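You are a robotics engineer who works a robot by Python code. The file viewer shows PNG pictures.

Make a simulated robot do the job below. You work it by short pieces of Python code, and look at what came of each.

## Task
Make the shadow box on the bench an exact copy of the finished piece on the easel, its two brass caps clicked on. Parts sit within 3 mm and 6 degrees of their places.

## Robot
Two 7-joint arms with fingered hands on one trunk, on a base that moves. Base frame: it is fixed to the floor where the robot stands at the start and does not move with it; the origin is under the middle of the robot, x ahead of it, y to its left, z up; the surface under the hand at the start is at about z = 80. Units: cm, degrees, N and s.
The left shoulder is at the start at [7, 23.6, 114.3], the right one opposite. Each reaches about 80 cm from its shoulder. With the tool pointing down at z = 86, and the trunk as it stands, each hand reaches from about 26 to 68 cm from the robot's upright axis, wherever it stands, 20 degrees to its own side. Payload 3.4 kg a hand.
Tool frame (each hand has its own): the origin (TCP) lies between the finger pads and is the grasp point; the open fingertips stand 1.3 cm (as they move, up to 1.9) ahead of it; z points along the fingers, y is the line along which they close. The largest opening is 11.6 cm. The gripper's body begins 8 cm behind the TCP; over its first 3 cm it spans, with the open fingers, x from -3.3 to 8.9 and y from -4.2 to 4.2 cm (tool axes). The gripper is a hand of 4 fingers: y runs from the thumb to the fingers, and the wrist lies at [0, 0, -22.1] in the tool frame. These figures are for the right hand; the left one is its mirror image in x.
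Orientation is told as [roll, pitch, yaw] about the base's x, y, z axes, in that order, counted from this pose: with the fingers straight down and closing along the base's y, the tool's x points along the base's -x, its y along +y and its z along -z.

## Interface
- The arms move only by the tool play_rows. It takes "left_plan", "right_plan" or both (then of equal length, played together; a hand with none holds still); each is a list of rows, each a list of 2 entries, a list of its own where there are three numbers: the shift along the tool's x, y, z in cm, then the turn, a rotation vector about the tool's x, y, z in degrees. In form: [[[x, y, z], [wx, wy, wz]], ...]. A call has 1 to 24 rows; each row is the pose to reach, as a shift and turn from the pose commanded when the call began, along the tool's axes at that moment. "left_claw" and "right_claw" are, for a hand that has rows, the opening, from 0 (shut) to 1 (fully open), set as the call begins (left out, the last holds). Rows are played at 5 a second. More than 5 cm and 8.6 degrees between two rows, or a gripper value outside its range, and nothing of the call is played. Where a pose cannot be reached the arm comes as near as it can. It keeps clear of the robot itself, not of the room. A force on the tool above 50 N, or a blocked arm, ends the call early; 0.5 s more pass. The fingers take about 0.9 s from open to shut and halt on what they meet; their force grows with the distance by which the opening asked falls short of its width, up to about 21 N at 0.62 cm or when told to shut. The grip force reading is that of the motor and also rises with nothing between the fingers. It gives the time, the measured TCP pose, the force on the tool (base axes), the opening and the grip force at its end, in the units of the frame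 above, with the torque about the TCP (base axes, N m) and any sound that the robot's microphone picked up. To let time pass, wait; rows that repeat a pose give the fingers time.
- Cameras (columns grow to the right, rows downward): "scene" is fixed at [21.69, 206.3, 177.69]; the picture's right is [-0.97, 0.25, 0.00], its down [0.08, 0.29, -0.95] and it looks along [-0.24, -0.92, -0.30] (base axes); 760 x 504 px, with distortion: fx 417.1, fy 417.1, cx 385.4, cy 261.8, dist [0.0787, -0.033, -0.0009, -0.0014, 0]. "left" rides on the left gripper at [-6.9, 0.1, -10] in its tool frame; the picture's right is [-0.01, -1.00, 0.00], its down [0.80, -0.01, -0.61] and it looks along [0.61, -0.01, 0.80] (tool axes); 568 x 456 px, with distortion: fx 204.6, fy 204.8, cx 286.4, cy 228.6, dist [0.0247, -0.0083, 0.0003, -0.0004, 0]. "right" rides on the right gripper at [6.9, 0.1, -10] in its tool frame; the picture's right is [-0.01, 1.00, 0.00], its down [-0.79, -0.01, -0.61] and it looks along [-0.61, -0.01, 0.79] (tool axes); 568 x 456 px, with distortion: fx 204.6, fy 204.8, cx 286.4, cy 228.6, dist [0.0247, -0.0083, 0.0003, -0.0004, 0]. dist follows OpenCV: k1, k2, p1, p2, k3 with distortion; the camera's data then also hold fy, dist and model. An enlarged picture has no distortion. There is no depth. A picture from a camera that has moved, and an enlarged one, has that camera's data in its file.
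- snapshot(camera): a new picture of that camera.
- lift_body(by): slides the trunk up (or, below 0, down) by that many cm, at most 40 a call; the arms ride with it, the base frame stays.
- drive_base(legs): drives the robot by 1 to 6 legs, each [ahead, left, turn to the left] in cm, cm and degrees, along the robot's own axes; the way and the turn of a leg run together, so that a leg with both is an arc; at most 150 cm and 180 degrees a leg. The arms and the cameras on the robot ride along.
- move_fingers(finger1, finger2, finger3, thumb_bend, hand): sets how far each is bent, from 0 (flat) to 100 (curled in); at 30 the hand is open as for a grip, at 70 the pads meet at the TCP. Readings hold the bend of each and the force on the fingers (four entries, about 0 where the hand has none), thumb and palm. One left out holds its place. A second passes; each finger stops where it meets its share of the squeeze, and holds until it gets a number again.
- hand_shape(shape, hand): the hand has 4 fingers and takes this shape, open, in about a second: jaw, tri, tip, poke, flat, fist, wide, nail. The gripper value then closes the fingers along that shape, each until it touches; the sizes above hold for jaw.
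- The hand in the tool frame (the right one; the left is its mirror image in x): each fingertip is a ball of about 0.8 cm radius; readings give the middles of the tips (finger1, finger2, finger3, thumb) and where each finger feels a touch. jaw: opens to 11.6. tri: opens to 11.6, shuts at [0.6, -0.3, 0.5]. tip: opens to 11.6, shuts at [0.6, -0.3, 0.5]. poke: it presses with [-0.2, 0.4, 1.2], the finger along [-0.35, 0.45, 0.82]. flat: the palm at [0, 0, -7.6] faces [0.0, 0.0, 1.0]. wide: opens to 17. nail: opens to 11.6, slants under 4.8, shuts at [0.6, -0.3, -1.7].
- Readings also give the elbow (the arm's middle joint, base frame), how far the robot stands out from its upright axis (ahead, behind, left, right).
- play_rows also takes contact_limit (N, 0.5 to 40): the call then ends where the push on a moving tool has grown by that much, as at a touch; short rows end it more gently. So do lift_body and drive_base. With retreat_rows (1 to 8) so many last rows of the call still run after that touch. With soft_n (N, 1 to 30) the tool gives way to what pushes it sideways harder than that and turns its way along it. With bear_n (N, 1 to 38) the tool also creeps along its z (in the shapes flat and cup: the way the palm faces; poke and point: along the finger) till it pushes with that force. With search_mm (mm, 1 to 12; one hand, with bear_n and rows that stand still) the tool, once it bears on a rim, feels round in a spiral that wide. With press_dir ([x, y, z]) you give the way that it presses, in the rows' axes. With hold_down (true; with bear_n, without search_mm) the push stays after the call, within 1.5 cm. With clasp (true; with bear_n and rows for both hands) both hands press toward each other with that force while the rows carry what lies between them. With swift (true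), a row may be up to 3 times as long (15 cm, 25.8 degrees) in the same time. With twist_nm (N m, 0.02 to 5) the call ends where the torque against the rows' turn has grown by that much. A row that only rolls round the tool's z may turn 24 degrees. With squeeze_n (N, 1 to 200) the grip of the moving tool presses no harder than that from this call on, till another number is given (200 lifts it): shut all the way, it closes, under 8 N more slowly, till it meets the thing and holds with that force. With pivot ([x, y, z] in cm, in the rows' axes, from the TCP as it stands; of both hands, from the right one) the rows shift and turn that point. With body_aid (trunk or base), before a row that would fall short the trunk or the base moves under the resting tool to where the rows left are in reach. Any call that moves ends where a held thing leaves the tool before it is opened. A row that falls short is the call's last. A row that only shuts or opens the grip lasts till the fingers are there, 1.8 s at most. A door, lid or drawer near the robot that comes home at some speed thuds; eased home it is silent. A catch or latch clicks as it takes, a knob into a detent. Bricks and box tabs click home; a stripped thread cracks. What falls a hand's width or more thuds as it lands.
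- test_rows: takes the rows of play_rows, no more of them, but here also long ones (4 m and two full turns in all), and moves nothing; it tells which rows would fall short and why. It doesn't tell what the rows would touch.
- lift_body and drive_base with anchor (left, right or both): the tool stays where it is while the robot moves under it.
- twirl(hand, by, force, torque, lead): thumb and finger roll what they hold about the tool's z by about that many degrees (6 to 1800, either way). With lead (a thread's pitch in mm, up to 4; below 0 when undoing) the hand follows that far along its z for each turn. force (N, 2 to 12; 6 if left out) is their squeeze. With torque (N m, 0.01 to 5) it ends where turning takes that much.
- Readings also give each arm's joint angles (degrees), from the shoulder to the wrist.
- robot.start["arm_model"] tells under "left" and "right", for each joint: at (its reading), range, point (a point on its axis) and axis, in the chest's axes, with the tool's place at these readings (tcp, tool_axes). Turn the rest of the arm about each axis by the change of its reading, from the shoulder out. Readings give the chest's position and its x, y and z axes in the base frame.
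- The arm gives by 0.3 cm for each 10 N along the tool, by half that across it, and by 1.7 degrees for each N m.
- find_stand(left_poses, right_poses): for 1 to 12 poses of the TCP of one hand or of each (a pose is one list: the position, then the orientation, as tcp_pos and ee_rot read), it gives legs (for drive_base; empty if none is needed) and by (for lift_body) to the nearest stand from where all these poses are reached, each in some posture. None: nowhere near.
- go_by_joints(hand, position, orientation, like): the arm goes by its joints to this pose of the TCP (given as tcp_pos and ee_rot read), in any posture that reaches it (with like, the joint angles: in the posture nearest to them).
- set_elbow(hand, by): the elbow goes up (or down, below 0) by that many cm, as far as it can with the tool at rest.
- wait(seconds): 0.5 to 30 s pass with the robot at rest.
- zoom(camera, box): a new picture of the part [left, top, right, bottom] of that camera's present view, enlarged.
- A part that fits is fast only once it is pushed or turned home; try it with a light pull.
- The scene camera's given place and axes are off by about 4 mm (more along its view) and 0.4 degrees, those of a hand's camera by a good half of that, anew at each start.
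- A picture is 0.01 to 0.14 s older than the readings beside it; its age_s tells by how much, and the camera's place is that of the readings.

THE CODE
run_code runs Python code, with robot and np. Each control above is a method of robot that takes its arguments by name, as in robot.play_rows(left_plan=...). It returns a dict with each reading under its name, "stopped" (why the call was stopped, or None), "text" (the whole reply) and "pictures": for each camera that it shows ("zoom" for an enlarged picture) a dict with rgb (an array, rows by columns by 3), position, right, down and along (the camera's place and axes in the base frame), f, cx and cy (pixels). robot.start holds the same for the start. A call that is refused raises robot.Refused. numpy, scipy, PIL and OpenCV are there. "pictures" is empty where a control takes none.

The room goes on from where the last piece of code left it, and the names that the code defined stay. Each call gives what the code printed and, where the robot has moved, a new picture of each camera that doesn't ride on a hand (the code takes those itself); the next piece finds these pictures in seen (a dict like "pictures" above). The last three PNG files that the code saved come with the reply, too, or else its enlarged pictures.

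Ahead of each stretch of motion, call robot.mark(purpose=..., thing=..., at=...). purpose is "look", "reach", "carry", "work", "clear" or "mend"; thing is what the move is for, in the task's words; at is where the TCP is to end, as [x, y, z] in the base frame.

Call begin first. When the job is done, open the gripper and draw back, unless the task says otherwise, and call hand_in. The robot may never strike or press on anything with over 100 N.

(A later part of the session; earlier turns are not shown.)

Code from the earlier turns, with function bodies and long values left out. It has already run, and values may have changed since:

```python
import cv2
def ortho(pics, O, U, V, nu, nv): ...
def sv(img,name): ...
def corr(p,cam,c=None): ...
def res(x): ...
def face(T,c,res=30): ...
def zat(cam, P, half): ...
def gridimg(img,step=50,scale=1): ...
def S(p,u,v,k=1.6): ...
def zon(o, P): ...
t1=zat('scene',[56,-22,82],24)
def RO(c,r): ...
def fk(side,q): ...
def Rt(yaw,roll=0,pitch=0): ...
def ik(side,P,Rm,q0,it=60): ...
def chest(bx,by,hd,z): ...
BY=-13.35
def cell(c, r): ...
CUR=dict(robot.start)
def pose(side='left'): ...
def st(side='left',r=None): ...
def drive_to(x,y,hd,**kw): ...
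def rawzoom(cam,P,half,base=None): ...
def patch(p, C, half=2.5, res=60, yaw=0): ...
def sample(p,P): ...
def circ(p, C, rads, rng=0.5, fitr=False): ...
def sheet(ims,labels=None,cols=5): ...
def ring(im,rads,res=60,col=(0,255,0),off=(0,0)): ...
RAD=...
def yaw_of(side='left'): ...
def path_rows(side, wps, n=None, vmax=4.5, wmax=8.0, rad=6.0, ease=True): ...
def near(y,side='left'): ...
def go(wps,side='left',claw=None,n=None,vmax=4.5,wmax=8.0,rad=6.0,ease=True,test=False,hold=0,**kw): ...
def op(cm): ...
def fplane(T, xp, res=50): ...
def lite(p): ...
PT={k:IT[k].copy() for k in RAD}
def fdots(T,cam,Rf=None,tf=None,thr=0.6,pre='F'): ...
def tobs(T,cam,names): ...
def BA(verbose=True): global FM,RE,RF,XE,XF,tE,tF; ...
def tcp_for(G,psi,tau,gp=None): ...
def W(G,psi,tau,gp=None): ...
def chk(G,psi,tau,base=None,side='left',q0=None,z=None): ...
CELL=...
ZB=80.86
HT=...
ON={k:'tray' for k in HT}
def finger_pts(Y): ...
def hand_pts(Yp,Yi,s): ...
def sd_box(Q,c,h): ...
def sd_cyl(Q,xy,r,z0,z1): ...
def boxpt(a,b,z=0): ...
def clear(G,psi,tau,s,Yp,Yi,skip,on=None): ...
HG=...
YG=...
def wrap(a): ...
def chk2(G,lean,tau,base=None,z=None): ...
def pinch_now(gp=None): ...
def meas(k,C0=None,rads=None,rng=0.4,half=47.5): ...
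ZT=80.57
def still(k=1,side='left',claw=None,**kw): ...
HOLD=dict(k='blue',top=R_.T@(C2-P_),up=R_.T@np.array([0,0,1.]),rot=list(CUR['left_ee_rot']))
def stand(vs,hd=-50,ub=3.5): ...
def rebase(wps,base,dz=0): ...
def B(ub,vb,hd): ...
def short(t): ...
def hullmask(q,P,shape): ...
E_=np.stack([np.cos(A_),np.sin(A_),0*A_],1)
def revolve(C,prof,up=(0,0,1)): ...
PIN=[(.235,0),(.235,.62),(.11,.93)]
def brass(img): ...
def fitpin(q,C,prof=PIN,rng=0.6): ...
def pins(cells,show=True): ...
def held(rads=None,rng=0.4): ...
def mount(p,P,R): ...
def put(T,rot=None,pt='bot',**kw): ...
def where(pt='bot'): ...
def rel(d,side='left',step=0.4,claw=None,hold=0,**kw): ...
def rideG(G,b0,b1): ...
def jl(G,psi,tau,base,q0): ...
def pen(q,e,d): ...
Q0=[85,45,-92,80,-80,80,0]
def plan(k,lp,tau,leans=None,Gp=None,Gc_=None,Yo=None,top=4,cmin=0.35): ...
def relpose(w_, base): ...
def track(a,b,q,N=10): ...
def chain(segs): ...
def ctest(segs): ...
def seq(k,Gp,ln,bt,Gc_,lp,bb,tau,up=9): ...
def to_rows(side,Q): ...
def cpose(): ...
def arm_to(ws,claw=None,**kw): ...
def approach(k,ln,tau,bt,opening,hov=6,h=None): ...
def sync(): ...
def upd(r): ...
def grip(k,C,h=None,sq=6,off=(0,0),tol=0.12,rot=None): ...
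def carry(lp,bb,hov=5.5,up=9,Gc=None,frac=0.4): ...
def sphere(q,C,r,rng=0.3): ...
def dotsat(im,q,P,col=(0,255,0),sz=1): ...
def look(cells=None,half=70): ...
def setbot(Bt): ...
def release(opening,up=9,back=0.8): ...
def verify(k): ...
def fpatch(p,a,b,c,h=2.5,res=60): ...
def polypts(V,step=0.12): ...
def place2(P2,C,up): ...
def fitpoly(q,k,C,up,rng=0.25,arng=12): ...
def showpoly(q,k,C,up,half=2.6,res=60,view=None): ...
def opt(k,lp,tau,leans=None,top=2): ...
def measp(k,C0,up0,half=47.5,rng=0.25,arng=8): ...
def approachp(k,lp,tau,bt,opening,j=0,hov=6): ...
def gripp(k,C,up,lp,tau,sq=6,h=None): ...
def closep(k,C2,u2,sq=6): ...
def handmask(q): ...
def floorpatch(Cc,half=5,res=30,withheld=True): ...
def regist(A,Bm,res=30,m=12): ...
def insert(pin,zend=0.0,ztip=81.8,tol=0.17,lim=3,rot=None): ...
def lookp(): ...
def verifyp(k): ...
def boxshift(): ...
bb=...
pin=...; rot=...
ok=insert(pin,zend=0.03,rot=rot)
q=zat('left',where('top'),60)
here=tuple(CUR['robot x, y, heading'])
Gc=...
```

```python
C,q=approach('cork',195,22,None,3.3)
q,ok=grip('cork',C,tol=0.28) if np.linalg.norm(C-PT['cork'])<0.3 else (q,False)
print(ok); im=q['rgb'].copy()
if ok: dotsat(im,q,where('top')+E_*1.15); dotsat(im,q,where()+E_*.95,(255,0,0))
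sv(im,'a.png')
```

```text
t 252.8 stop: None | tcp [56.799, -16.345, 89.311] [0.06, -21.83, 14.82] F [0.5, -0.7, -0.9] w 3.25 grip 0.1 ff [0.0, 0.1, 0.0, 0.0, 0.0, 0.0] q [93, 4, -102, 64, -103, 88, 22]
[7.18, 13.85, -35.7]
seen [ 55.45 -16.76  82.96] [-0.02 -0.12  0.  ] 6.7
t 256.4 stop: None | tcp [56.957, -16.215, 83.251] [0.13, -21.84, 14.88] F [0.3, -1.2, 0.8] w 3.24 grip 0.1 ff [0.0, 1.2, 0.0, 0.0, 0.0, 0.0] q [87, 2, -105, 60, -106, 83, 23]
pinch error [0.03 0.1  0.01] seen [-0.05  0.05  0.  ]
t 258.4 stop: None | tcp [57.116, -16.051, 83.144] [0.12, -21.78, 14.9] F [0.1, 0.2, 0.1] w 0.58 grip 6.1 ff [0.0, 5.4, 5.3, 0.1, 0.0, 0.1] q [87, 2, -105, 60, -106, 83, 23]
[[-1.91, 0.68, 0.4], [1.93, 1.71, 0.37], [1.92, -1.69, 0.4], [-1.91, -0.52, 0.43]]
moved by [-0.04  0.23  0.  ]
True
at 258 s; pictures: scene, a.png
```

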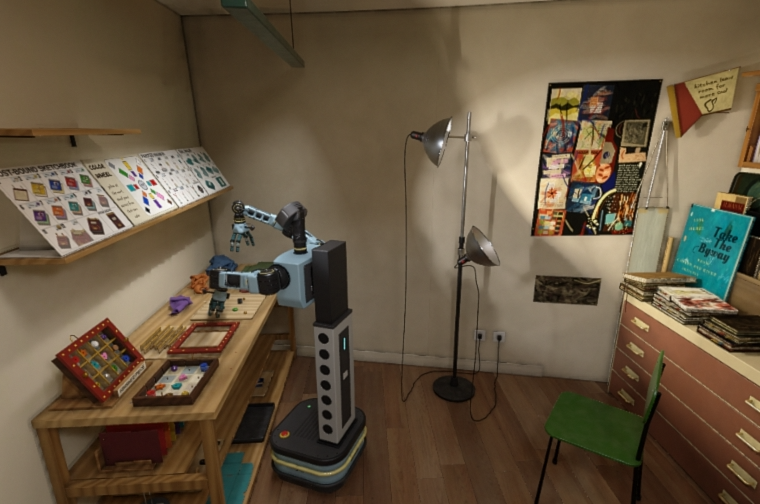

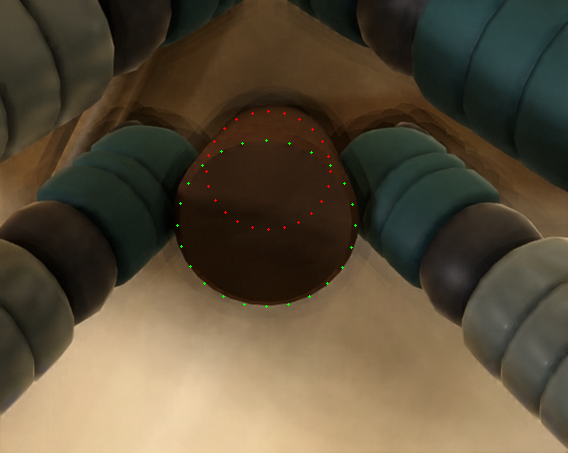

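```python
def lookr(prof,half=70):
    k=HOLD['k']; c0=CELL[k]; filled=[CELL[j] for j in CELL if ON[j]=='box']
    po=pins([(c,r) for c in range(4) for r in range(3) if (c,r) not in filled])
    dd=np.array([po[c]-cell(*c) for c in po]); off=(po[c0]-cell(*c0) if c0 in po else np.median(dd,0))*[1,1,0] if len(dd) else np.zeros(3)
    C,d,s,q=held(rng=0.3); setbot(C-[0,0,HT[k]]); pin=cell(*c0)+off; print('shift in hand',np.round(d,2),round(s,1),'pin offset',np.round(off,2))
    qq=zat('left',C-[0,0,2],half); im=qq['rgb'].copy(); dotsat(im,qq,C+E_*RAD[k][-1],sz=0); dotsat(im,qq,revolve(where(),prof),(0,255,255),0); dotsat(im,qq,revolve(pin+[0,0,ZB],PIN),(255,0,0),0); sv(im,'a.png')
    return pin
ok=carry(270,None,hov=6,up=8)
if ok: pin=lookr([(1.0,0)])
```

```text
t 262.8 stop: None | tcp [60.912, 37.3, 89.324] [-0.22, -21.77, 76.65] F [0.5, 0.0, 0.0] w 0.52 grip 6.1 ff [0.1, 5.2, 5.2, 0.1, 0.0, 0.1] q [101, 104, -106, 124, -112, 101, 42]
(1, 2) [ 0.01 -0.04] 0.99 | (2, 0) [-0.03  0.01] 0.93 | (2, 2) [ 0.02 -0.02] 0.96 | (3, 1) [-0.16 -0.68] 1.4 | 
shift in hand [-0.05  0.02  0.  ] 5.0 pin offset [ 0.01 -0.02  0.  ]
at 263 s; pictures: scene, a.png
```

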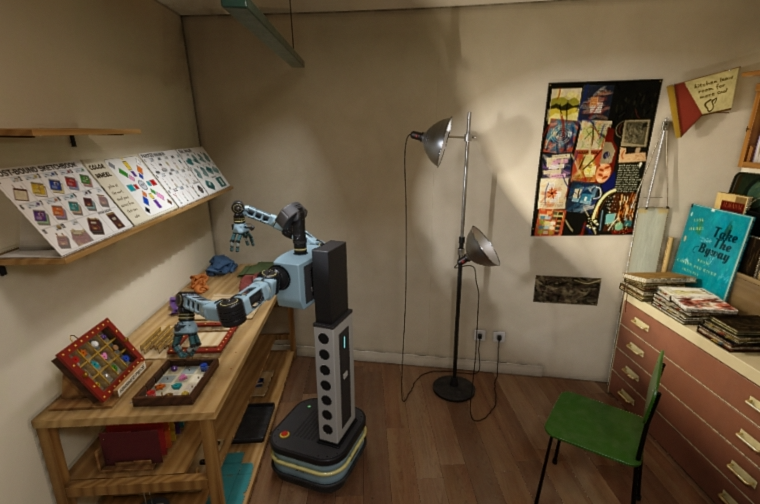

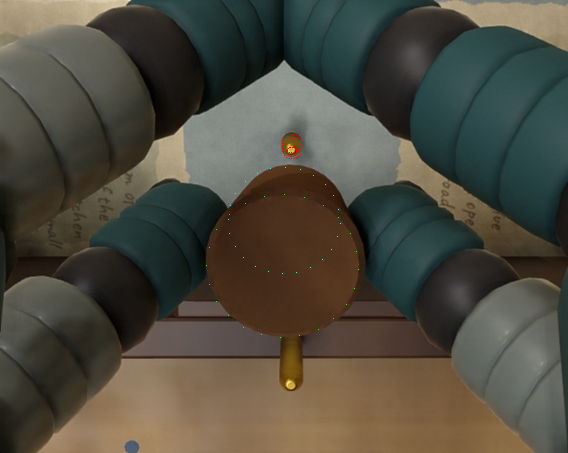

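```python
ok=insert(pin+[-0.01,0.03,0],zend=-0.05,rot=[HOLD['rot'][0],HOLD['rot'][1],yaw_of()]); print(ok)
C,d,s,q=held(rng=0.3); print(d); h0=zat('scene',C,16); im=h0['rgb'].copy(); dotsat(im,h0,revolve(cell(3,1)+[0,0,ZB],[(1.0,0),(1.15,2.35)])); sv(im,'a.png')
```

```text
t 265.2 stop: None | tcp [61.067, 37.435, 84.715] [-0.06, -21.97, 76.7] F [0.2, 0.4, -0.4] w 0.52 grip 5.7 ff [0.0, 5.3, 5.2, 0.0, 0.1, 0.0] q [96, 101, -111, 122, -115, 93, 45]
  floor seen shifted [0.03 0.06] 0.95 2875
above the pin, off by [-0.03 -0.07] z 82.18
t 266.9 stop: None | tcp [60.999, 37.424, 83.296] [0.02, -21.73, 76.41] F [-1.4, -0.1, -0.4] w 0.52 grip 6.3 ff [0.1, 5.6, 5.0, 0.1, 0.1, 0.1] q [94, 100, -112, 120, -116, 90, 46]
  floor seen shifted [-0.06  0.01] 0.94 2874
end: off by [-0.03 -0.04] over the floor -0.09
True
[0. 0. 0.]
at 267 s; pictures: scene, a.png
```

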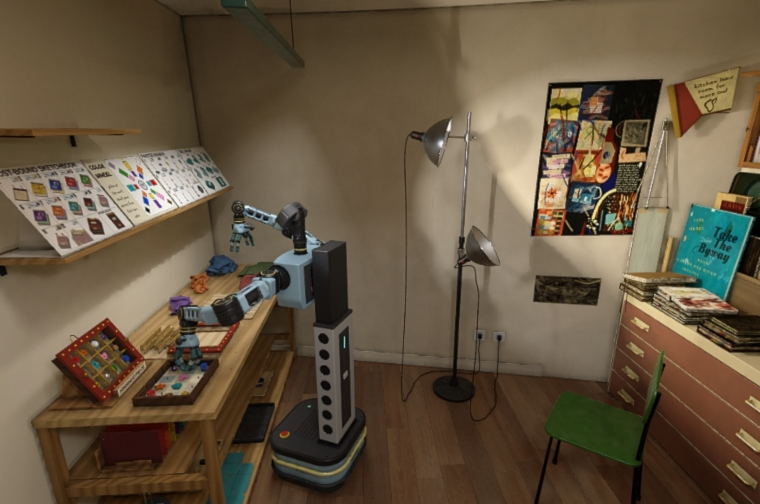

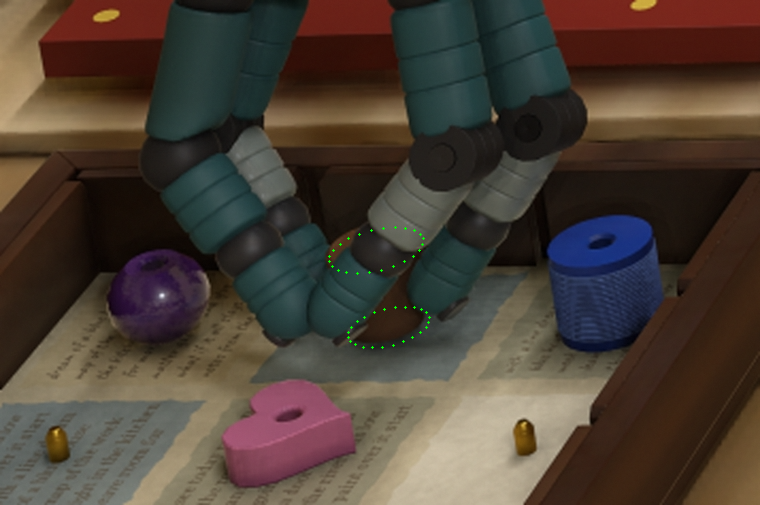

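```python
release(3.0,up=8,back=0); C,q=verify('cork')
PROF={'white':[(.8,0),(.8,.7),(.7,1.0),(1.4,1.7),(1.0,2.3)],'thimble':[(1.05,0),(.82,1.85),(.5,2.25)],'green':[(1.3,0),(1.5,.25),(1.5,.75),(1.3,1.0)]}
ims=[]
for k in PROF:
    C0=np.array([*PT[k][:2],ZT]); h0=zat('scene',C0+[0,0,1],12)
    d=C0-h0['position']; d[2]=0; d/=np.linalg.norm(d); rt=np.array([d[1],-d[0],0])
    im=ortho(h0,C0-rt*2+[0,0,3.2],rt/80,[0,0,-1/80],320,320).copy()
    for r_,z in PROF[k]:
        for sg in(1,-1): cv2.drawMarker(im,(int(160+sg*r_*80),int((3.2-z)*80)),(255,0,0),cv2.MARKER_CROSS,5,1)
    ims.append(im)
sv(sheet(ims),'b.png')
```

```text
t 267.9 stop: None | tcp [61.017, 37.416, 83.305] [-0.02, -21.75, 76.44] F [0.3, -0.4, 0.1] w 3.01 grip 0.1 ff [0.0, 0.0, 0.1, 0.1, 0.0, 0.0] q [94, 100, -112, 120, -116, 90, 46]
t 269.4 stop: None | tcp [60.967, 37.357, 91.373] [0.35, -21.59, 76.43] F [0.1, -1.2, 0.7] w 3.02 grip 0.2 ff [0.0, 0.0, 0.1, 0.0, 0.1, 0.0] q [104, 104, -106, 124, -110, 105, 40]
cork top off by [-0.03  0.12  0.  ] 6.7
at 269 s; pictures: scene, a.png, b.png
```

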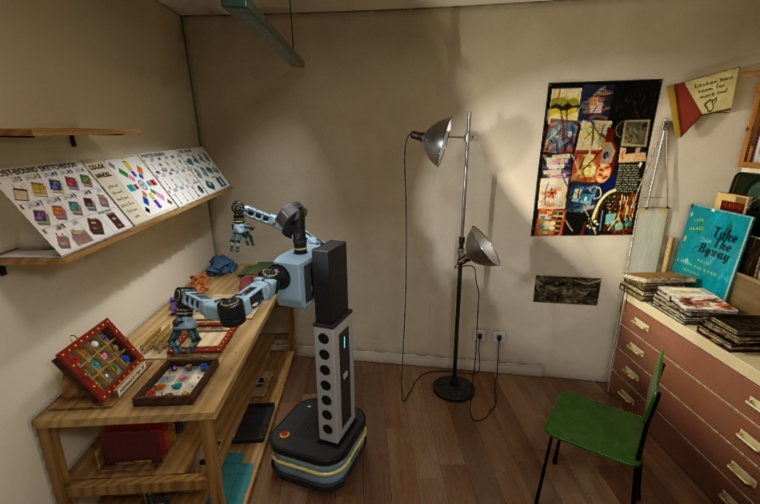

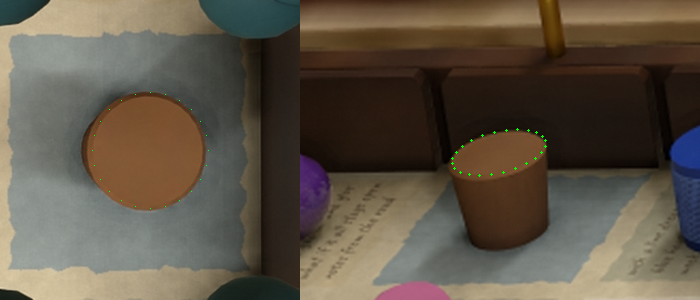

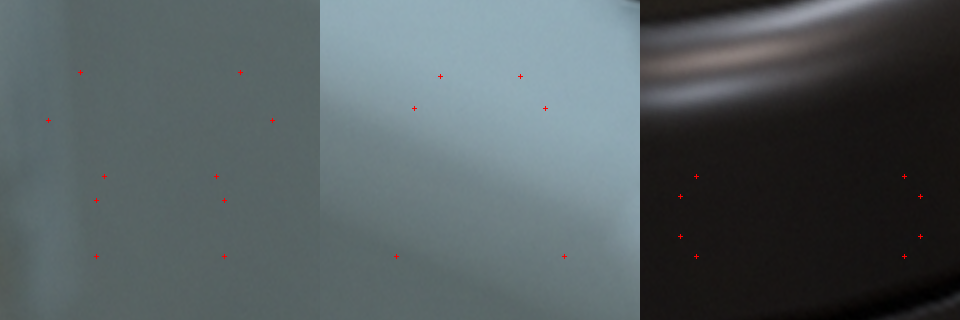

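```python
ims=[]; h0=corr(t1['raw'],'scene')
for k in PROF:
    C0=np.array([*PT[k][:2],ZT]); d=C0-h0['position']; d[2]=0; d/=np.linalg.norm(d); rt=np.array([d[1],-d[0],0])
    im=ortho(h0,C0-rt*2+[0,0,3.2],rt/80,[0,0,-1/80],320,320).copy()
    for r_,z in PROF[k]:
        for sg in(1,-1): cv2.drawMarker(im,(int(160+sg*r_*80),int((3.2-z)*80)),(255,0,0),cv2.MARKER_CROSS,5,1)
    ims.append(im)
sv(sheet(ims),'b.png')
for k,lp,tau,ln,bt,bb in [('white',0,20,150,B(4,10,-38),B(4,10,-38)),('white',0,20,180,B(4,7,-40),B(4,7,-40))]:
    Gp=np.array([*PT[k][:2],ZT+HG[k]]); Gc=cell(*CELL[k])+[0,0,ZB+HG[k]]
    t,i=ctest(seq(k,Gp,ln,bt,Gc,lp,bb,tau,8)); print(ln,clear(Gp,ln+180,-tau,1,YG[k]+.55,YG[k]+.55,k),t[:100],i[1][1],round(jl(Gp,ln+180,tau,bt,Q0)[2]),i[4][1],round(jl(Gc,lp+BY+180,tau,bb,Q0)[2]))
```

```text
150 (2.6, 'floor') every row is in reach [84, 18, -100, 67, -109, 67, -27] 51 [71, 90, -91, 68, -82, 92, 91] 51
180 (2.6, 'floor') every row is in reach [86, 22, -103, 71, -109, 76, 5] 50 [70, 93, -92, 62, -81, 91, 85] 52
at 269 s; pictures: scene, b.png
```

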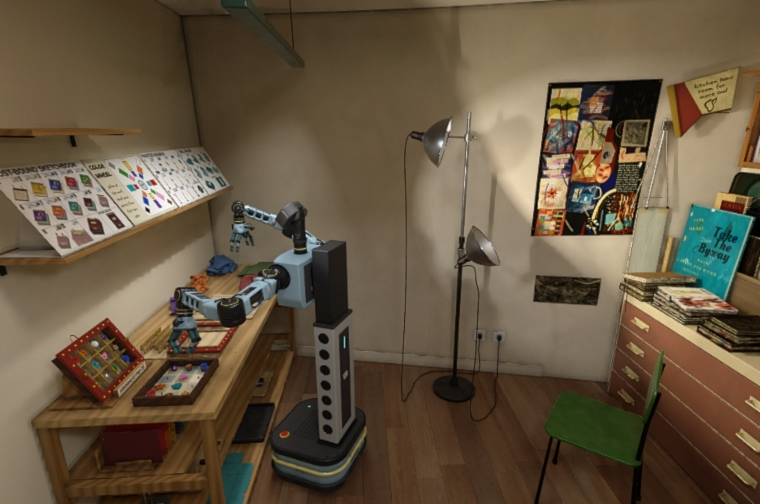

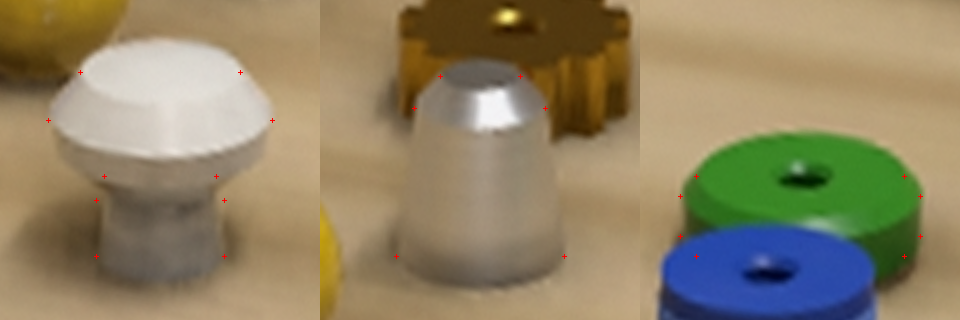

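```python
HG['white']=1.72; RAD['white']=[1.0]
C,q=approach('white',175,20,B(4,8,-39),3.8)
a=ring(patch(q,C,2.5,50),RAD['white'],50)
q,ok=grip('white',C,tol=0.28) if np.linalg.norm(C-PT['white'])<0.3 else (q,False)
print(ok); im=q['rgb'].copy()
if ok: dotsat(im,q,revolve(where(),[(1.0,2.3),(1.4,1.78)])); dotsat(im,q,where()+E_*.8,(255,0,0))
sv(a,'a.png'); sv(im,'b.png')
```

```text
t 275.0 stop: None | tcp [61.547, -21.134, 89.383] [0.29, -20.0, -5.17] F [-0.3, -0.7, -0.3] w 3.8 grip 0.0 ff [0.0, 0.1, 0.0, 0.0, 0.1, 0.0] q [94, 20, -102, 73, -104, 79, -1]
[5.12, 7.36, -38.8]
seen [ 59.96 -20.82  82.91] [0.01 0.04 0.  ] 4.9
t 277.9 stop: None | tcp [61.718, -21.014, 83.307] [0.2, -20.11, -5.11] F [-0.1, -1.1, -0.1] w 3.8 grip 0.1 ff [0.0, 0.1, 0.0, 0.1, 0.0, 0.0] q [88, 19, -105, 70, -108, 74, 0]
pinch error [ 0.01  0.12 -0.11] seen [ 0.14 -0.17  0.  ]
t 283.1 stop: None | tcp [61.728, -21.008, 83.307] [0.18, -20.11, -5.1] F [0.7, 0.0, 0.1] w 0.48 grip 5.4 ff [0.1, 5.0, 4.9, 0.1, 0.0, 0.0] q [88, 19, -105, 70, -108, 74, 0]
[[-1.91, 0.69, 0.49], [1.92, 2.12, 0.4], [1.9, -1.77, 0.38], [-1.87, -0.47, 0.39]]
moved by [-0.02  0.25  0.  ]
True
at 283 s; pictures: scene, a.png, b.png
```

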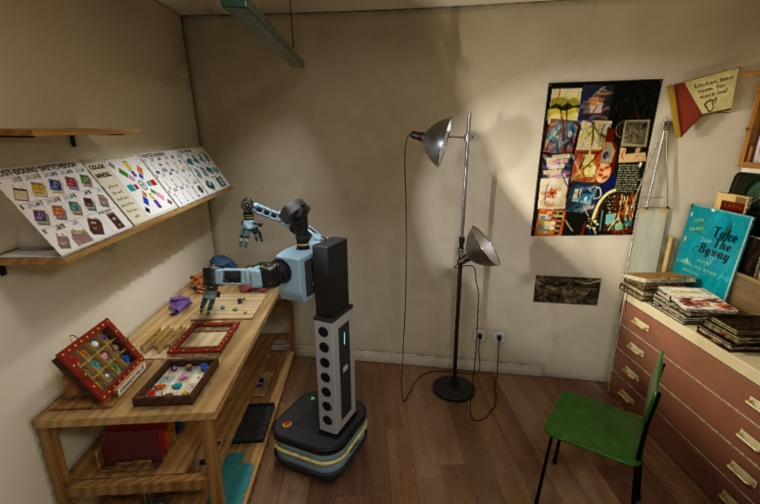

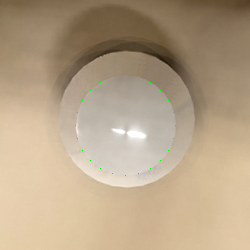

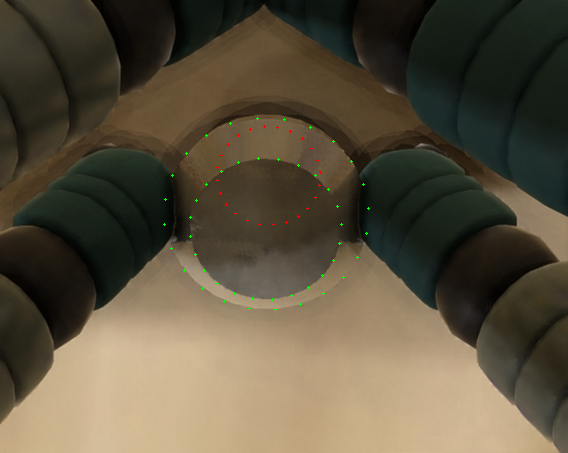

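```python
def sideview(prof,half=12):
    C0=where(); h0=zat('scene',C0+[0,0,1],half); d=C0-h0['position']; d[2]=0; d/=np.linalg.norm(d); rt=np.array([d[1],-d[0],0])
    im=ortho(h0,C0-rt*2.5+[0,0,3.5],rt/70,[0,0,-1/70],350,350).copy()
    for r_,z in prof:
        for sg in(1,-1): cv2.drawMarker(im,(int(175+sg*r_*70),int((3.5-z)*70)),(255,0,0),cv2.MARKER_CROSS,5,1)
    return im
PROF['white']=[(.8,0),(.7,.95),(1.4,1.78),(1.0,2.3)]
G=pinch_now(); Gc=cell(2,0)+[0,0,ZB+G[2]-where()[2]]
robot.mark(purpose='carry',thing='white knob',at=tcp_for(Gc,166.65,-20).round(1).tolist())
arm_to([W(G+[0,0,4],yaw_of(),-20.1),W(G+[0,0,8],yaw_of()+5,-20.1),W((G+Gc)/2+[-2,0,8],78,-20.1)],rad=4); st(); a=sideview(PROF['white'])
arm_to([W(Gc+[0,0,8],160,-20.1),W(Gc+[0,0,6],166.65,-20.1)],rad=3); st(); b=sideview(PROF['white'])
pin=lookr([(.8,0),(1.4,1.78)]); sv(np.hstack([a,b]),'b.png')
```

```text
t 286.8 stop: None | tcp [62.334, 11.328, 91.415] [0.12, -19.96, 77.71] F [-0.3, -0.3, -0.5] w 0.48 grip 6.2 ff [0.1, 4.9, 4.9, 0.0, 0.0, 0.0] q [101, 70, -106, 109, -97, 102, 64]
t 289.8 stop: None | tcp [66.103, 40.683, 89.43] [-0.01, -19.88, 166.76] F [-0.1, -0.5, 0.5] w 0.48 grip 5.9 ff [0.1, 4.9, 4.9, 0.0, 0.0, 0.0] q [95, 96, -101, 70, -89, 104, 89]
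(1, 2) [0.05 0.01] 0.99 | (2, 0) [-0.   0.1] 0.84 | (2, 2) [0.08 0.04] 0.97 | 
shift in hand [0.01 0.02 0.  ] 6.5 pin offset [-0.   0.1  0. ]
at 290 s; pictures: scene, a.png, b.png
```

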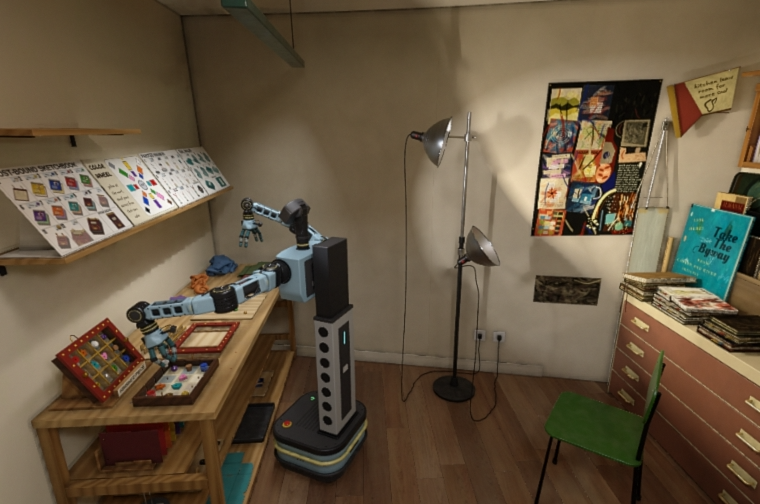

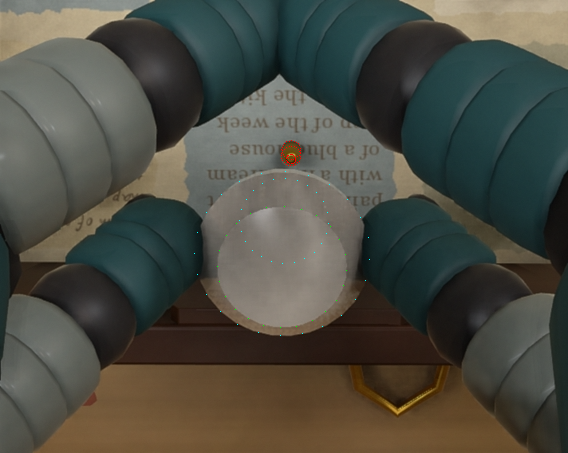

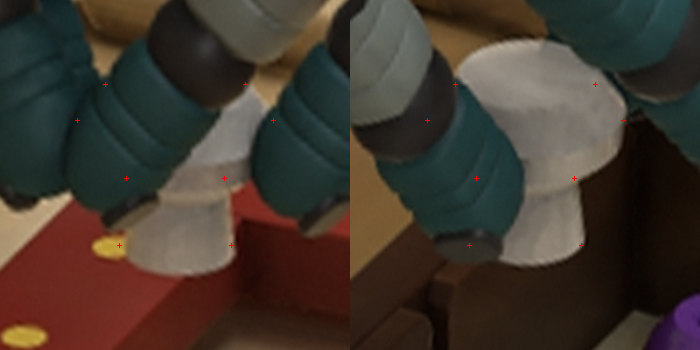

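```python
ok=insert(pin+[0.0,-0.02,0],zend=-0.05,rot=[HOLD['rot'][0],HOLD['rot'][1],yaw_of()]); print(ok)
C,d,s,q=held(rng=0.3); print(d); h0=zat('scene',C,16); im=h0['rgb'].copy(); dotsat(im,h0,revolve(cell(2,0)+[0,0,ZB],[(.8,0),(1.0,2.3)])); sv(im,'a.png')
```

```text
t 292.1 stop: None | tcp [66.154, 40.732, 84.863] [0.13, -20.19, 166.74] F [-0.8, -0.7, -0.2] w 0.48 grip 5.9 ff [0.0, 4.9, 4.8, 0.0, 0.0, 0.0] q [90, 94, -106, 67, -84, 95, 88]
  floor seen shifted [-0.01 -0.1 ] 0.94 2864
above the pin, off by [-0.04  0.08] z 82.16
t 293.9 stop: None | tcp [66.028, 40.636, 83.455] [0.07, -20.14, 166.84] F [-0.2, 0.6, -0.7] w 0.48 grip 6.1 ff [0.0, 4.8, 5.2, 0.0, 0.0, 0.0] q [88, 93, -108, 66, -83, 93, 87]
  floor seen shifted [-0.12 -0.1 ] 0.91 2866
end: off by [-0.05 -0.01] over the floor -0.11
True
[0.01  0.015 0.   ]
at 294 s; pictures: scene, a.png
```

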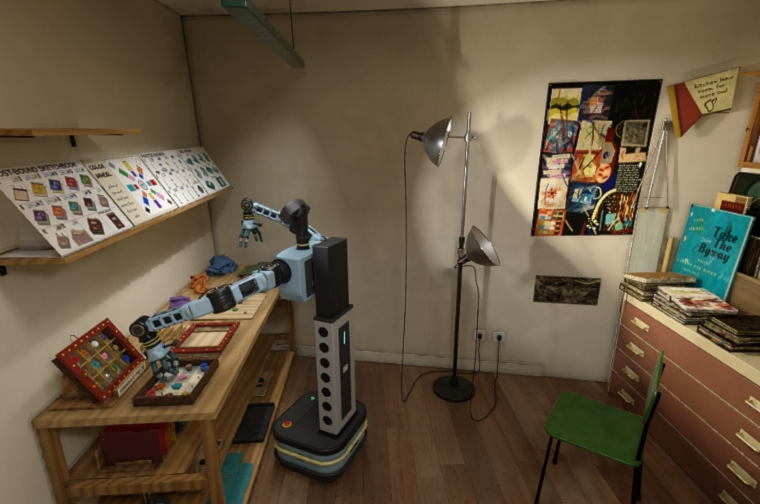

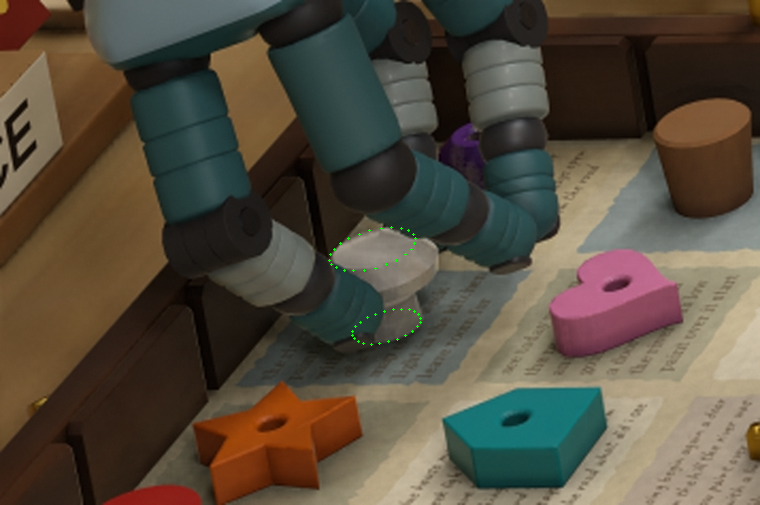

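```python
release(3.6,up=8,back=0); C,q=verify('white')
here=tuple(CUR['robot x, y, heading'])
for k,lp,tau,ln,bt,bb in [('green',180,27,150,here,B(2,10,-15)),('green',180,27,180,here,B(2,16,-15)),('green',180,27,150,here,B(3,8,-22)),('thimble',180,25,120,B(4,2,-45),B(3,16,-15))]:
    Gp=np.array([*PT[k][:2],ZT+HG[k]]); Gc=cell(*CELL[k])+[0,0,ZB+HG[k]]
    t,i=ctest(seq(k,Gp,ln,bt,Gc,lp,bb,tau,8)); print(k,ln,clear(Gp,ln+180,-tau,1,YG[k]+.55,YG[k]+.55,k),clear(Gc,lp+BY+180,-tau,1,YG[k]+.25,YG[k]+.25,k),clear(Gc,lp+BY+180,-tau,1,YG[k],.6,k),t[:100],i[1][1],round(jl(Gp,ln+180,tau,bt,Q0)[2]),i[4][1],round(jl(Gc,lp+BY+180,tau,bb,Q0)[2]))
```

```text
t 294.9 stop: None | tcp [66.012, 40.643, 83.457] [0.08, -20.12, 166.86] F [0.0, -0.6, 0.0] w 3.72 grip 0.2 ff [0.0, 0.1, 0.0, 0.0, 0.0, 0.0] q [88, 93, -108, 66, -83, 93, 87]
t 296.4 stop: None | tcp [66.102, 40.73, 91.541] [-0.04, -20.04, 166.84] F [1.0, -0.3, 0.5] w 3.74 grip 0.1 ff [0.0, 0.0, 0.0, 0.0, 0.1, 0.1] q [93, 96, -96, 69, -90, 108, 89]
white top off by [-0.13  0.1   0.  ] 7.6
green 150 (2.31, 'floor') (0.34, 'blue') (0.49, 'blue') every row is in reach [87, 16, -107, 90, -122, 72, 3] 45 [83, 99, -105, 115, -110, 45, -65] 36
green 180 (1.71, 'tealbead') (0.34, 'blue') (0.49, 'blue') every row is in reach [88, 6, -109, 79, -113, 82, 28] 48 [85, 95, -108, 122, -120, 49, -50] 33
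green 150 (2.31, 'floor') (0.34, 'blue') (0.49, 'blue') every row is in reach [87, 16, -107, 90, -122, 72, 3] 45 [86, 115, -109, 116, -106, 43, -75] 35
thimble 120 (2.41, 'floor') (0.92, 'wall') (0.85, 'house') every row is in reach [78, 36, -93, 78, -111, 57, -57] 49 [68, 100, -91, 115, -107, 45, -65] 36
at 296 s; pictures: scene, a.png
```

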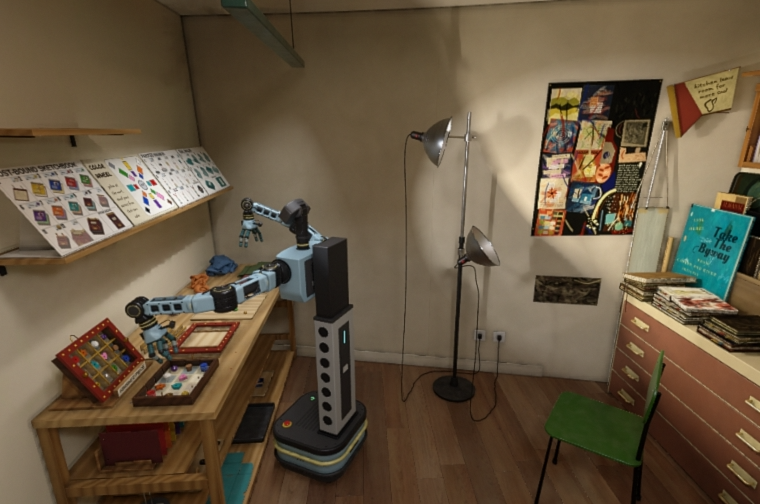

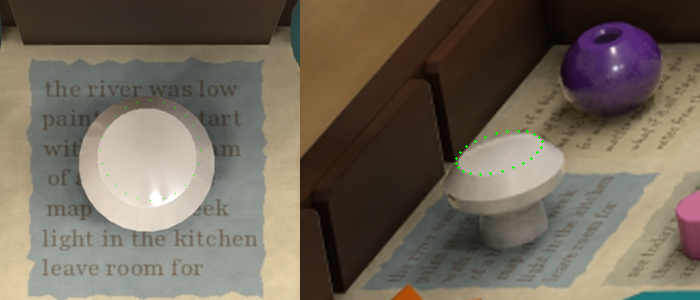

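```python
C,q=approach('green',160,27,None,4.0)
G=np.array([C[0],C[1],ZT+0.84]); go([W(G,near(-20),-27)],vmax=1.5,contact_limit=2.5); st()
C2,s,q=meas('green',C,half=60); G[:2]=C2[:2]; d=pinch_now()-G; print('pinch error',np.round(d,2))
def closer(k,C2,sq=6):
    still(1,claw=0,squeeze_n=sq); st(); print(CUR['left_fingertips'])
    C3,s,q=meas(k,C2,half=60); P,R=pose(); print('moved by',np.round(C3-C2,2))
    HOLD.clear(); HOLD.update(k=k,top=R.T@(C3-P),bot=R.T@(C3-[0,0,HT[k]]-P),rot=list(CUR['left_ee_rot']),C=C3); return q
if np.linalg.norm(d[:2])<0.28 and d[2]<0.2: q=closer('green',C2)
sv(q['rgb'],'a.png'); h0=zat('scene',C2,14); sv(h0['rgb'][100:400,150:610],'b.png')
```

```text
t 303.4 stop: None | tcp [48.761, -23.84, 88.686] [0.29, -27.03, -20.39] F [0.0, 0.5, 0.0] w 4.14 grip 0.1 ff [0.0, 0.1, 0.1, 0.0, 0.1, 0.0] q [94, 16, -103, 94, -115, 82, 12]
[5.12, 7.36, -38.8]
seen [ 47.43 -23.43  81.59] [0.12 0.09 0.  ] 8.6
t 306.7 stop: stopped in row 6 (left hand): the force on the tool changed by as much as was asked; the commanded pose now lies on the row's line, as far along as the tool got | tcp [48.738, -24.111, 82.819] [-0.12, -26.96, -19.72] F [-0.1, 0.1, 0.1] w 4.14 grip 0.0 ff [0.0, 0.1, 0.0, 0.1, 0.0, 0.0] q [88, 14, -107, 91, -120, 78, 14]
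pinch error [0.02 0.11 0.1 ]
t 312.5 stop: None | tcp [48.767, -23.991, 82.779] [-0.12, -26.96, -19.7] F [1.1, 0.0, 2.5] w 0.74 grip 6.1 ff [0.1, 5.3, 5.6, 0.0, 0.0, 0.0] q [88, 14, -107, 91, -120, 78, 14]
[[-1.9, 0.58, 0.36], [1.9, 2.04, 0.37], [1.92, -2.01, 0.31], [-1.87, -0.57, 0.4]]
moved by [0.03 0.26 0.  ]
at 313 s; pictures: scene, a.png, b.png
```

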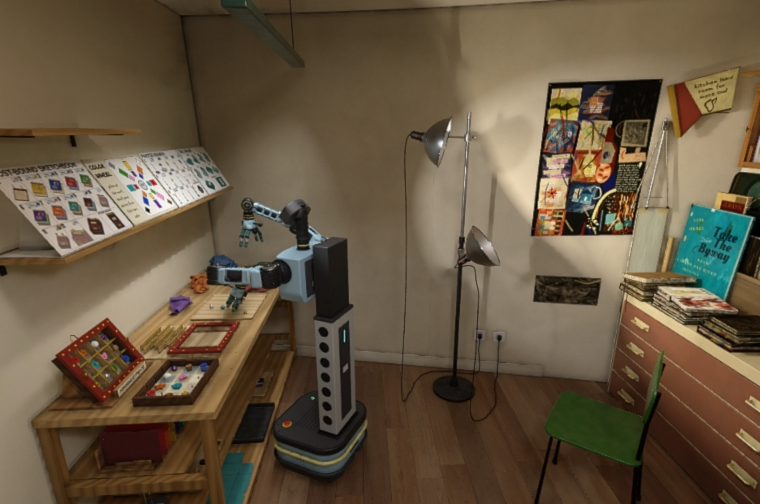

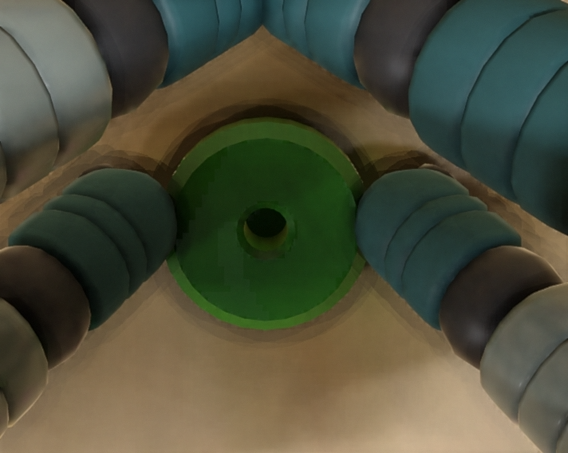

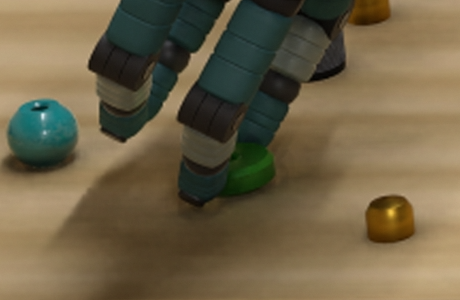

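```python
robot.mark(purpose='carry',thing='green button',at=tcp_for(cell(2,2)+[0,0,ZB+.9],BY,-27).round(1).tolist())
rel([0,0,1.2],step=0.6); st(); print(CUR['left_fingertips'])
C,d,s,q=held(rng=0.3); print(d,s,circ(q,C,[1.3],0.05,True)); sv(q['rgb'],'a.png'); sv(sideview(PROF['green']),'b.png')
```

```text
t 313.9 stop: None | tcp [48.841, -24.04, 83.858] [-0.17, -26.99, -19.73] F [-0.3, 0.0, 0.0] w 0.45 grip 6.1 ff [0.0, 1.9, 2.0, 0.0, 0.0, 0.1] q [89, 14, -106, 92, -119, 78, 14]
[[-1.9, 0.58, 0.36], [1.9, 1.46, 0.28], [1.85, -1.37, 0.27], [-1.87, -0.57, 0.4]]
[ 0.06 -0.07  0.  ] 7.626412 (array([ 47.51388264, -23.53227892,  82.67035589]), np.float32(4.4134517), np.float64(0.9900000000000001))
at 314 s; pictures: scene, a.png, b.png
```

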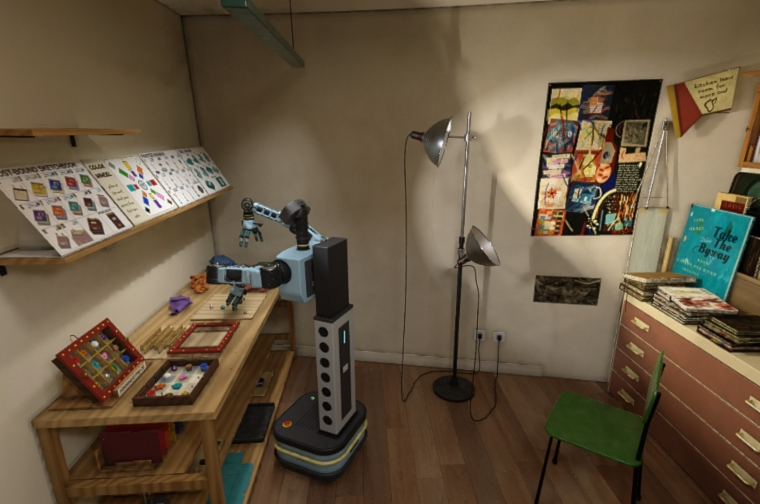

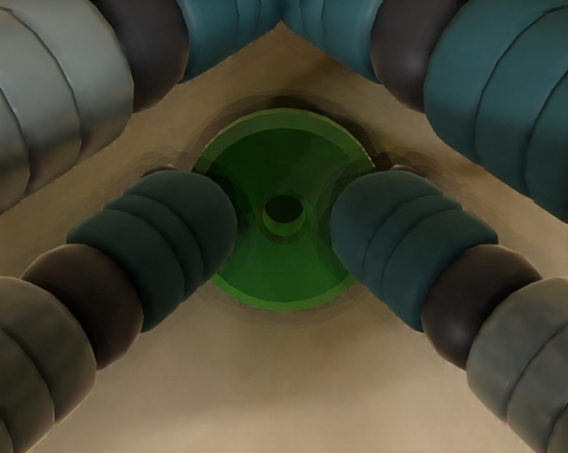

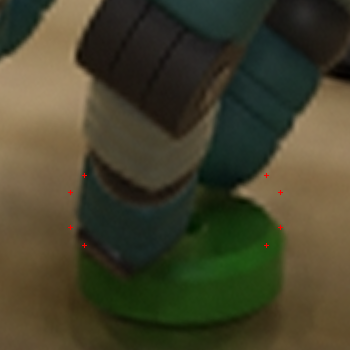

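```python
C,s,q=meas('green',half=60); print('button',np.round(C,2),s); PT['green']=C
Gp=np.array([*C[:2],ZT+.78]); Gc=cell(2,2)+[0,0,ZB+.8]
for tau in (50,55):
    print(tau,[(lp,clear(Gc+[0,0,.15],lp+BY+180,-tau,1,2.5,2.5,'green')) for lp in (315,330,345,0,15,30)])
print([(l,clear(Gp,l+180,-55,1,2.8,2.8,'green')) for l in range(120,220,20)])
for lp in (345,0):
  for bb in (B(5,10,-15),B(5,22,-15),B(4,22,-28),B(4,32,-30)):
    t,i=ctest(seq('green',Gp,160,here,Gc,lp,bb,54,7)[1:]); print(lp,np.round(bb),t[:130],i[-1][1],round(jl(Gc,lp+BY+180,54,bb,Q0)[2]))
sv(np.zeros((8,8,3),np.uint8),'a.png')
```

```text
button [ 47.37 -23.41  81.59] 7.022625
50 [(315, (-0.29, 'blue')), (330, (-0.66, 'blue')), (345, (-0.27, 'blue')), (0, (0.15, 'wall')), (15, (0.02, 'wall')), (30, (0.02, 'wall'))]
55 [(315, (-0.57, 'blue')), (330, (-0.8, 'blue')), (345, (-0.24, 'blue')), (0, (0.46, 'wall')), (15, (0.24, 'wall')), (30, (0.22, 'wall'))]
[(120, (2.94, 'cap1')), (140, (3.31, 'cap1')), (160, (2.29, 'cap1')), (180, (1.42, 'cap1')), (200, (1.61, 'cap1'))]
345 [  7.   9. -15.] every row is in reach [86, 42, -126, 50, -75, 113, 80] 55
345 [  9.  21. -15.] every row is in reach [88, 35, -125, 61, -65, 112, 98] 53
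345 [  8.  21. -28.] every row is in reach [90, 59, -124, 76, -68, 110, 103] 49
345 [ 10.  31. -30.] every row is in reach [87, 51, -119, 79, -61, 108, 116] 48
0 [  7.   9. -15.] every row is in reach [83, 39, -129, 36, -63, 115, 82] 57
0 [  9.  21. -15.] every row is in reach [86, 37, -122, 56, -58, 113, 105] 54
0 [  8.  21. -28.] every row is in reach [87, 62, -120, 71, -62, 110, 109] 50
0 [ 10.  31. -30.] every row is in reach [85, 57, -115, 77, -56, 106, 123] 49
at 314 s; pictures: scene, a.png
```

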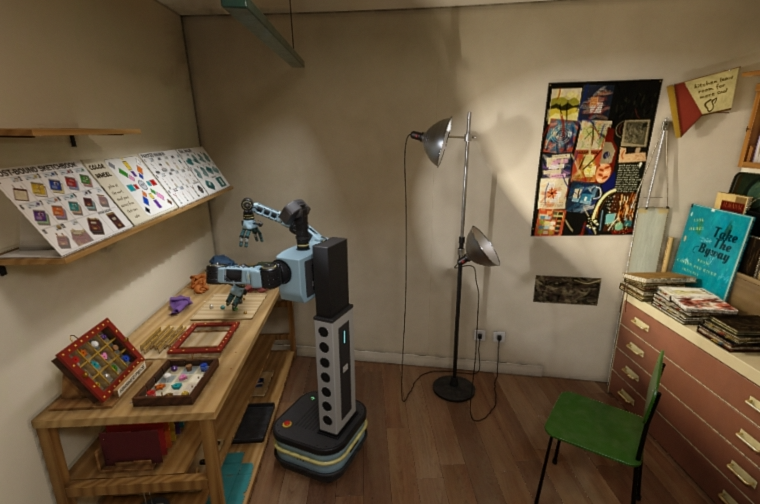

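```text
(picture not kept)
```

```python
robot.mark(purpose='mend',thing='green button',at=tcp_for(Gp,-20,-55).round(1).tolist())
go([W(Gp+[0,0,2.8],near(-20),-55)],claw=op(4.0)); st()
C,s,q=meas('green',half=60); print(np.round(C-PT['green'],2))
G=np.array([C[0],C[1],ZT+0.7]); go([W(G,near(-20),-55)],vmax=1.0,contact_limit=3); st()
C2,s,q=meas('green',C,half=60); G[:2]=C2[:2]; d=pinch_now()-G; print('pinch error',np.round(d,2))
if np.linalg.norm(d[:2])<0.28 and d[2]<0.15: q=closer('green',C2,5)
sv(q['rgb'],'a.png'); sv(sideview(PROF['green']),'b.png'); print(pinch_now()[2]-ZT)
```

```text
t 315.4 stop: None | tcp [47.989, -23.688, 86.138] [-0.19, -54.95, -19.81] F [-0.3, -0.5, -0.2] w 3.94 grip 0.0 ff [0.0, 0.0, 0.0, 0.0, 0.1, 0.0] q [91, 6, -117, 101, -143, 93, 36]
[ 0.15 -0.2   0.  ]
t 317.5 stop: stopped in row 5 (left hand): the force on the tool changed by as much as was asked; the commanded pose now lies on the row's line, as far along as the tool got | tcp [47.948, -23.722, 83.273] [-0.09, -54.87, -19.88] F [0.3, -0.8, 0.0] w 3.96 grip 0.1 ff [0.0, 0.0, 0.2, 0.0, 0.0, 0.0] q [88, 5, -120, 98, -146, 91, 37]
pinch error [-0.02  0.    0.16]
0.8613713640984741
at 318 s; pictures: scene, a.png, b.png
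```

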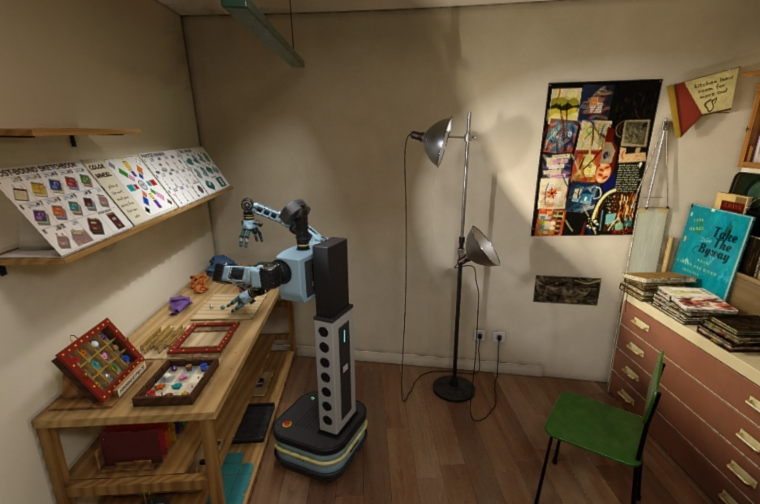

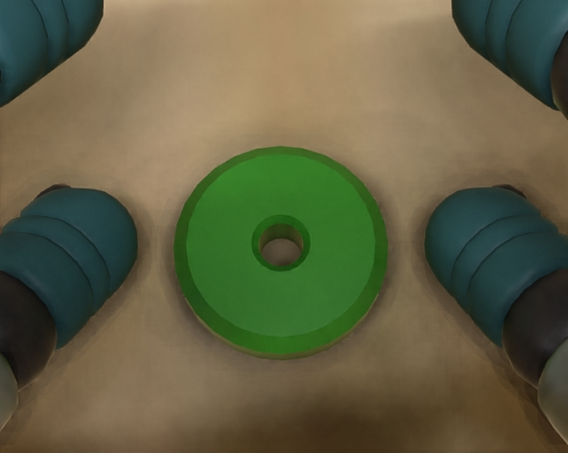

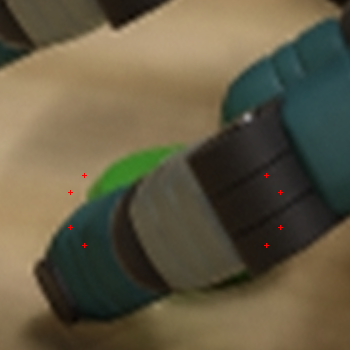

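```python
def down(): return (pose()[1].T@np.array([0,0,-1.])).round(4).tolist()
still(3,bear_n=4,press_dir=down()); st(); print(pinch_now()[2]-ZT)
still(1,claw=0,squeeze_n=5,bear_n=4,press_dir=down()); st(); print(CUR['left_fingertips'],pinch_now()[2]-ZT)
C3,s,q=meas('green',C2,half=60); P,R=pose(); print('moved by',np.round(C3-C2,2))
HOLD.clear(); HOLD.update(k='green',top=R.T@(C3-P),bot=R.T@(C3-[0,0,1.0]-P),rot=list(CUR['left_ee_rot']),C=C3)
robot.mark(purpose='carry',thing='green button',at=tcp_for(Gc,BY+180,-55).round(1).tolist())
rel([0,0,1.6],step=0.6); st(); print(CUR['left_fingertips'])
C,d,s,q=held(rng=0.3); print(d,s,circ(q,C,[1.3],0.05,True)); sv(q['rgb'],'a.png'); sv(sideview(PROF['green']),'b.png')
```

```text
t 318.4 stop: None | tcp [48.152, -23.757, 83.26] [-0.35, -55.11, -19.7] F [2.4, -0.2, 5.6] w 3.96 grip 0.2 ff [0.1, 2.2, 3.5, 0.1, 0.0, 0.1] q [88, 5, -120, 97, -146, 91, 37]
0.8455257043497966
t 323.6 stop: None | tcp [48.11, -23.76, 83.162] [0.33, -54.99, -20.14] F [-0.4, 0.5, 3.9] w 0.57 grip 4.7 ff [0.1, 4.5, 6.0, 0.0, 0.0, 0.0] q [88, 4, -120, 97, -145, 91, 37]
[[-1.81, 0.78, 0.5], [1.89, 1.81, 0.42], [1.91, -2.33, 0.4], [-1.88, -0.43, 0.52]] 0.7489464043578096
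moved by [ 0.03 -0.27  0.  ]
t 324.6 stop: None | tcp [47.98, -23.735, 84.751] [0.43, -54.85, -20.48] F [0.6, 0.6, -1.2] w 0.57 grip 5.4 ff [0.0, 3.7, 3.7, 0.1, 0.0, 0.1] q [89, 6, -118, 99, -144, 92, 36]
[[-1.81, 0.78, 0.5], [1.89, 1.81, 0.42], [1.91, -2.33, 0.4], [-1.88, -0.43, 0.52]]
[-0.01   0.005  0.   ] 11.632528 (array([ 47.20107745, -23.72722027,  83.18264374]), np.float32(5.118496), np.float64(0.9900000000000001))
at 325 s; pictures: scene, a.png, b.png
```

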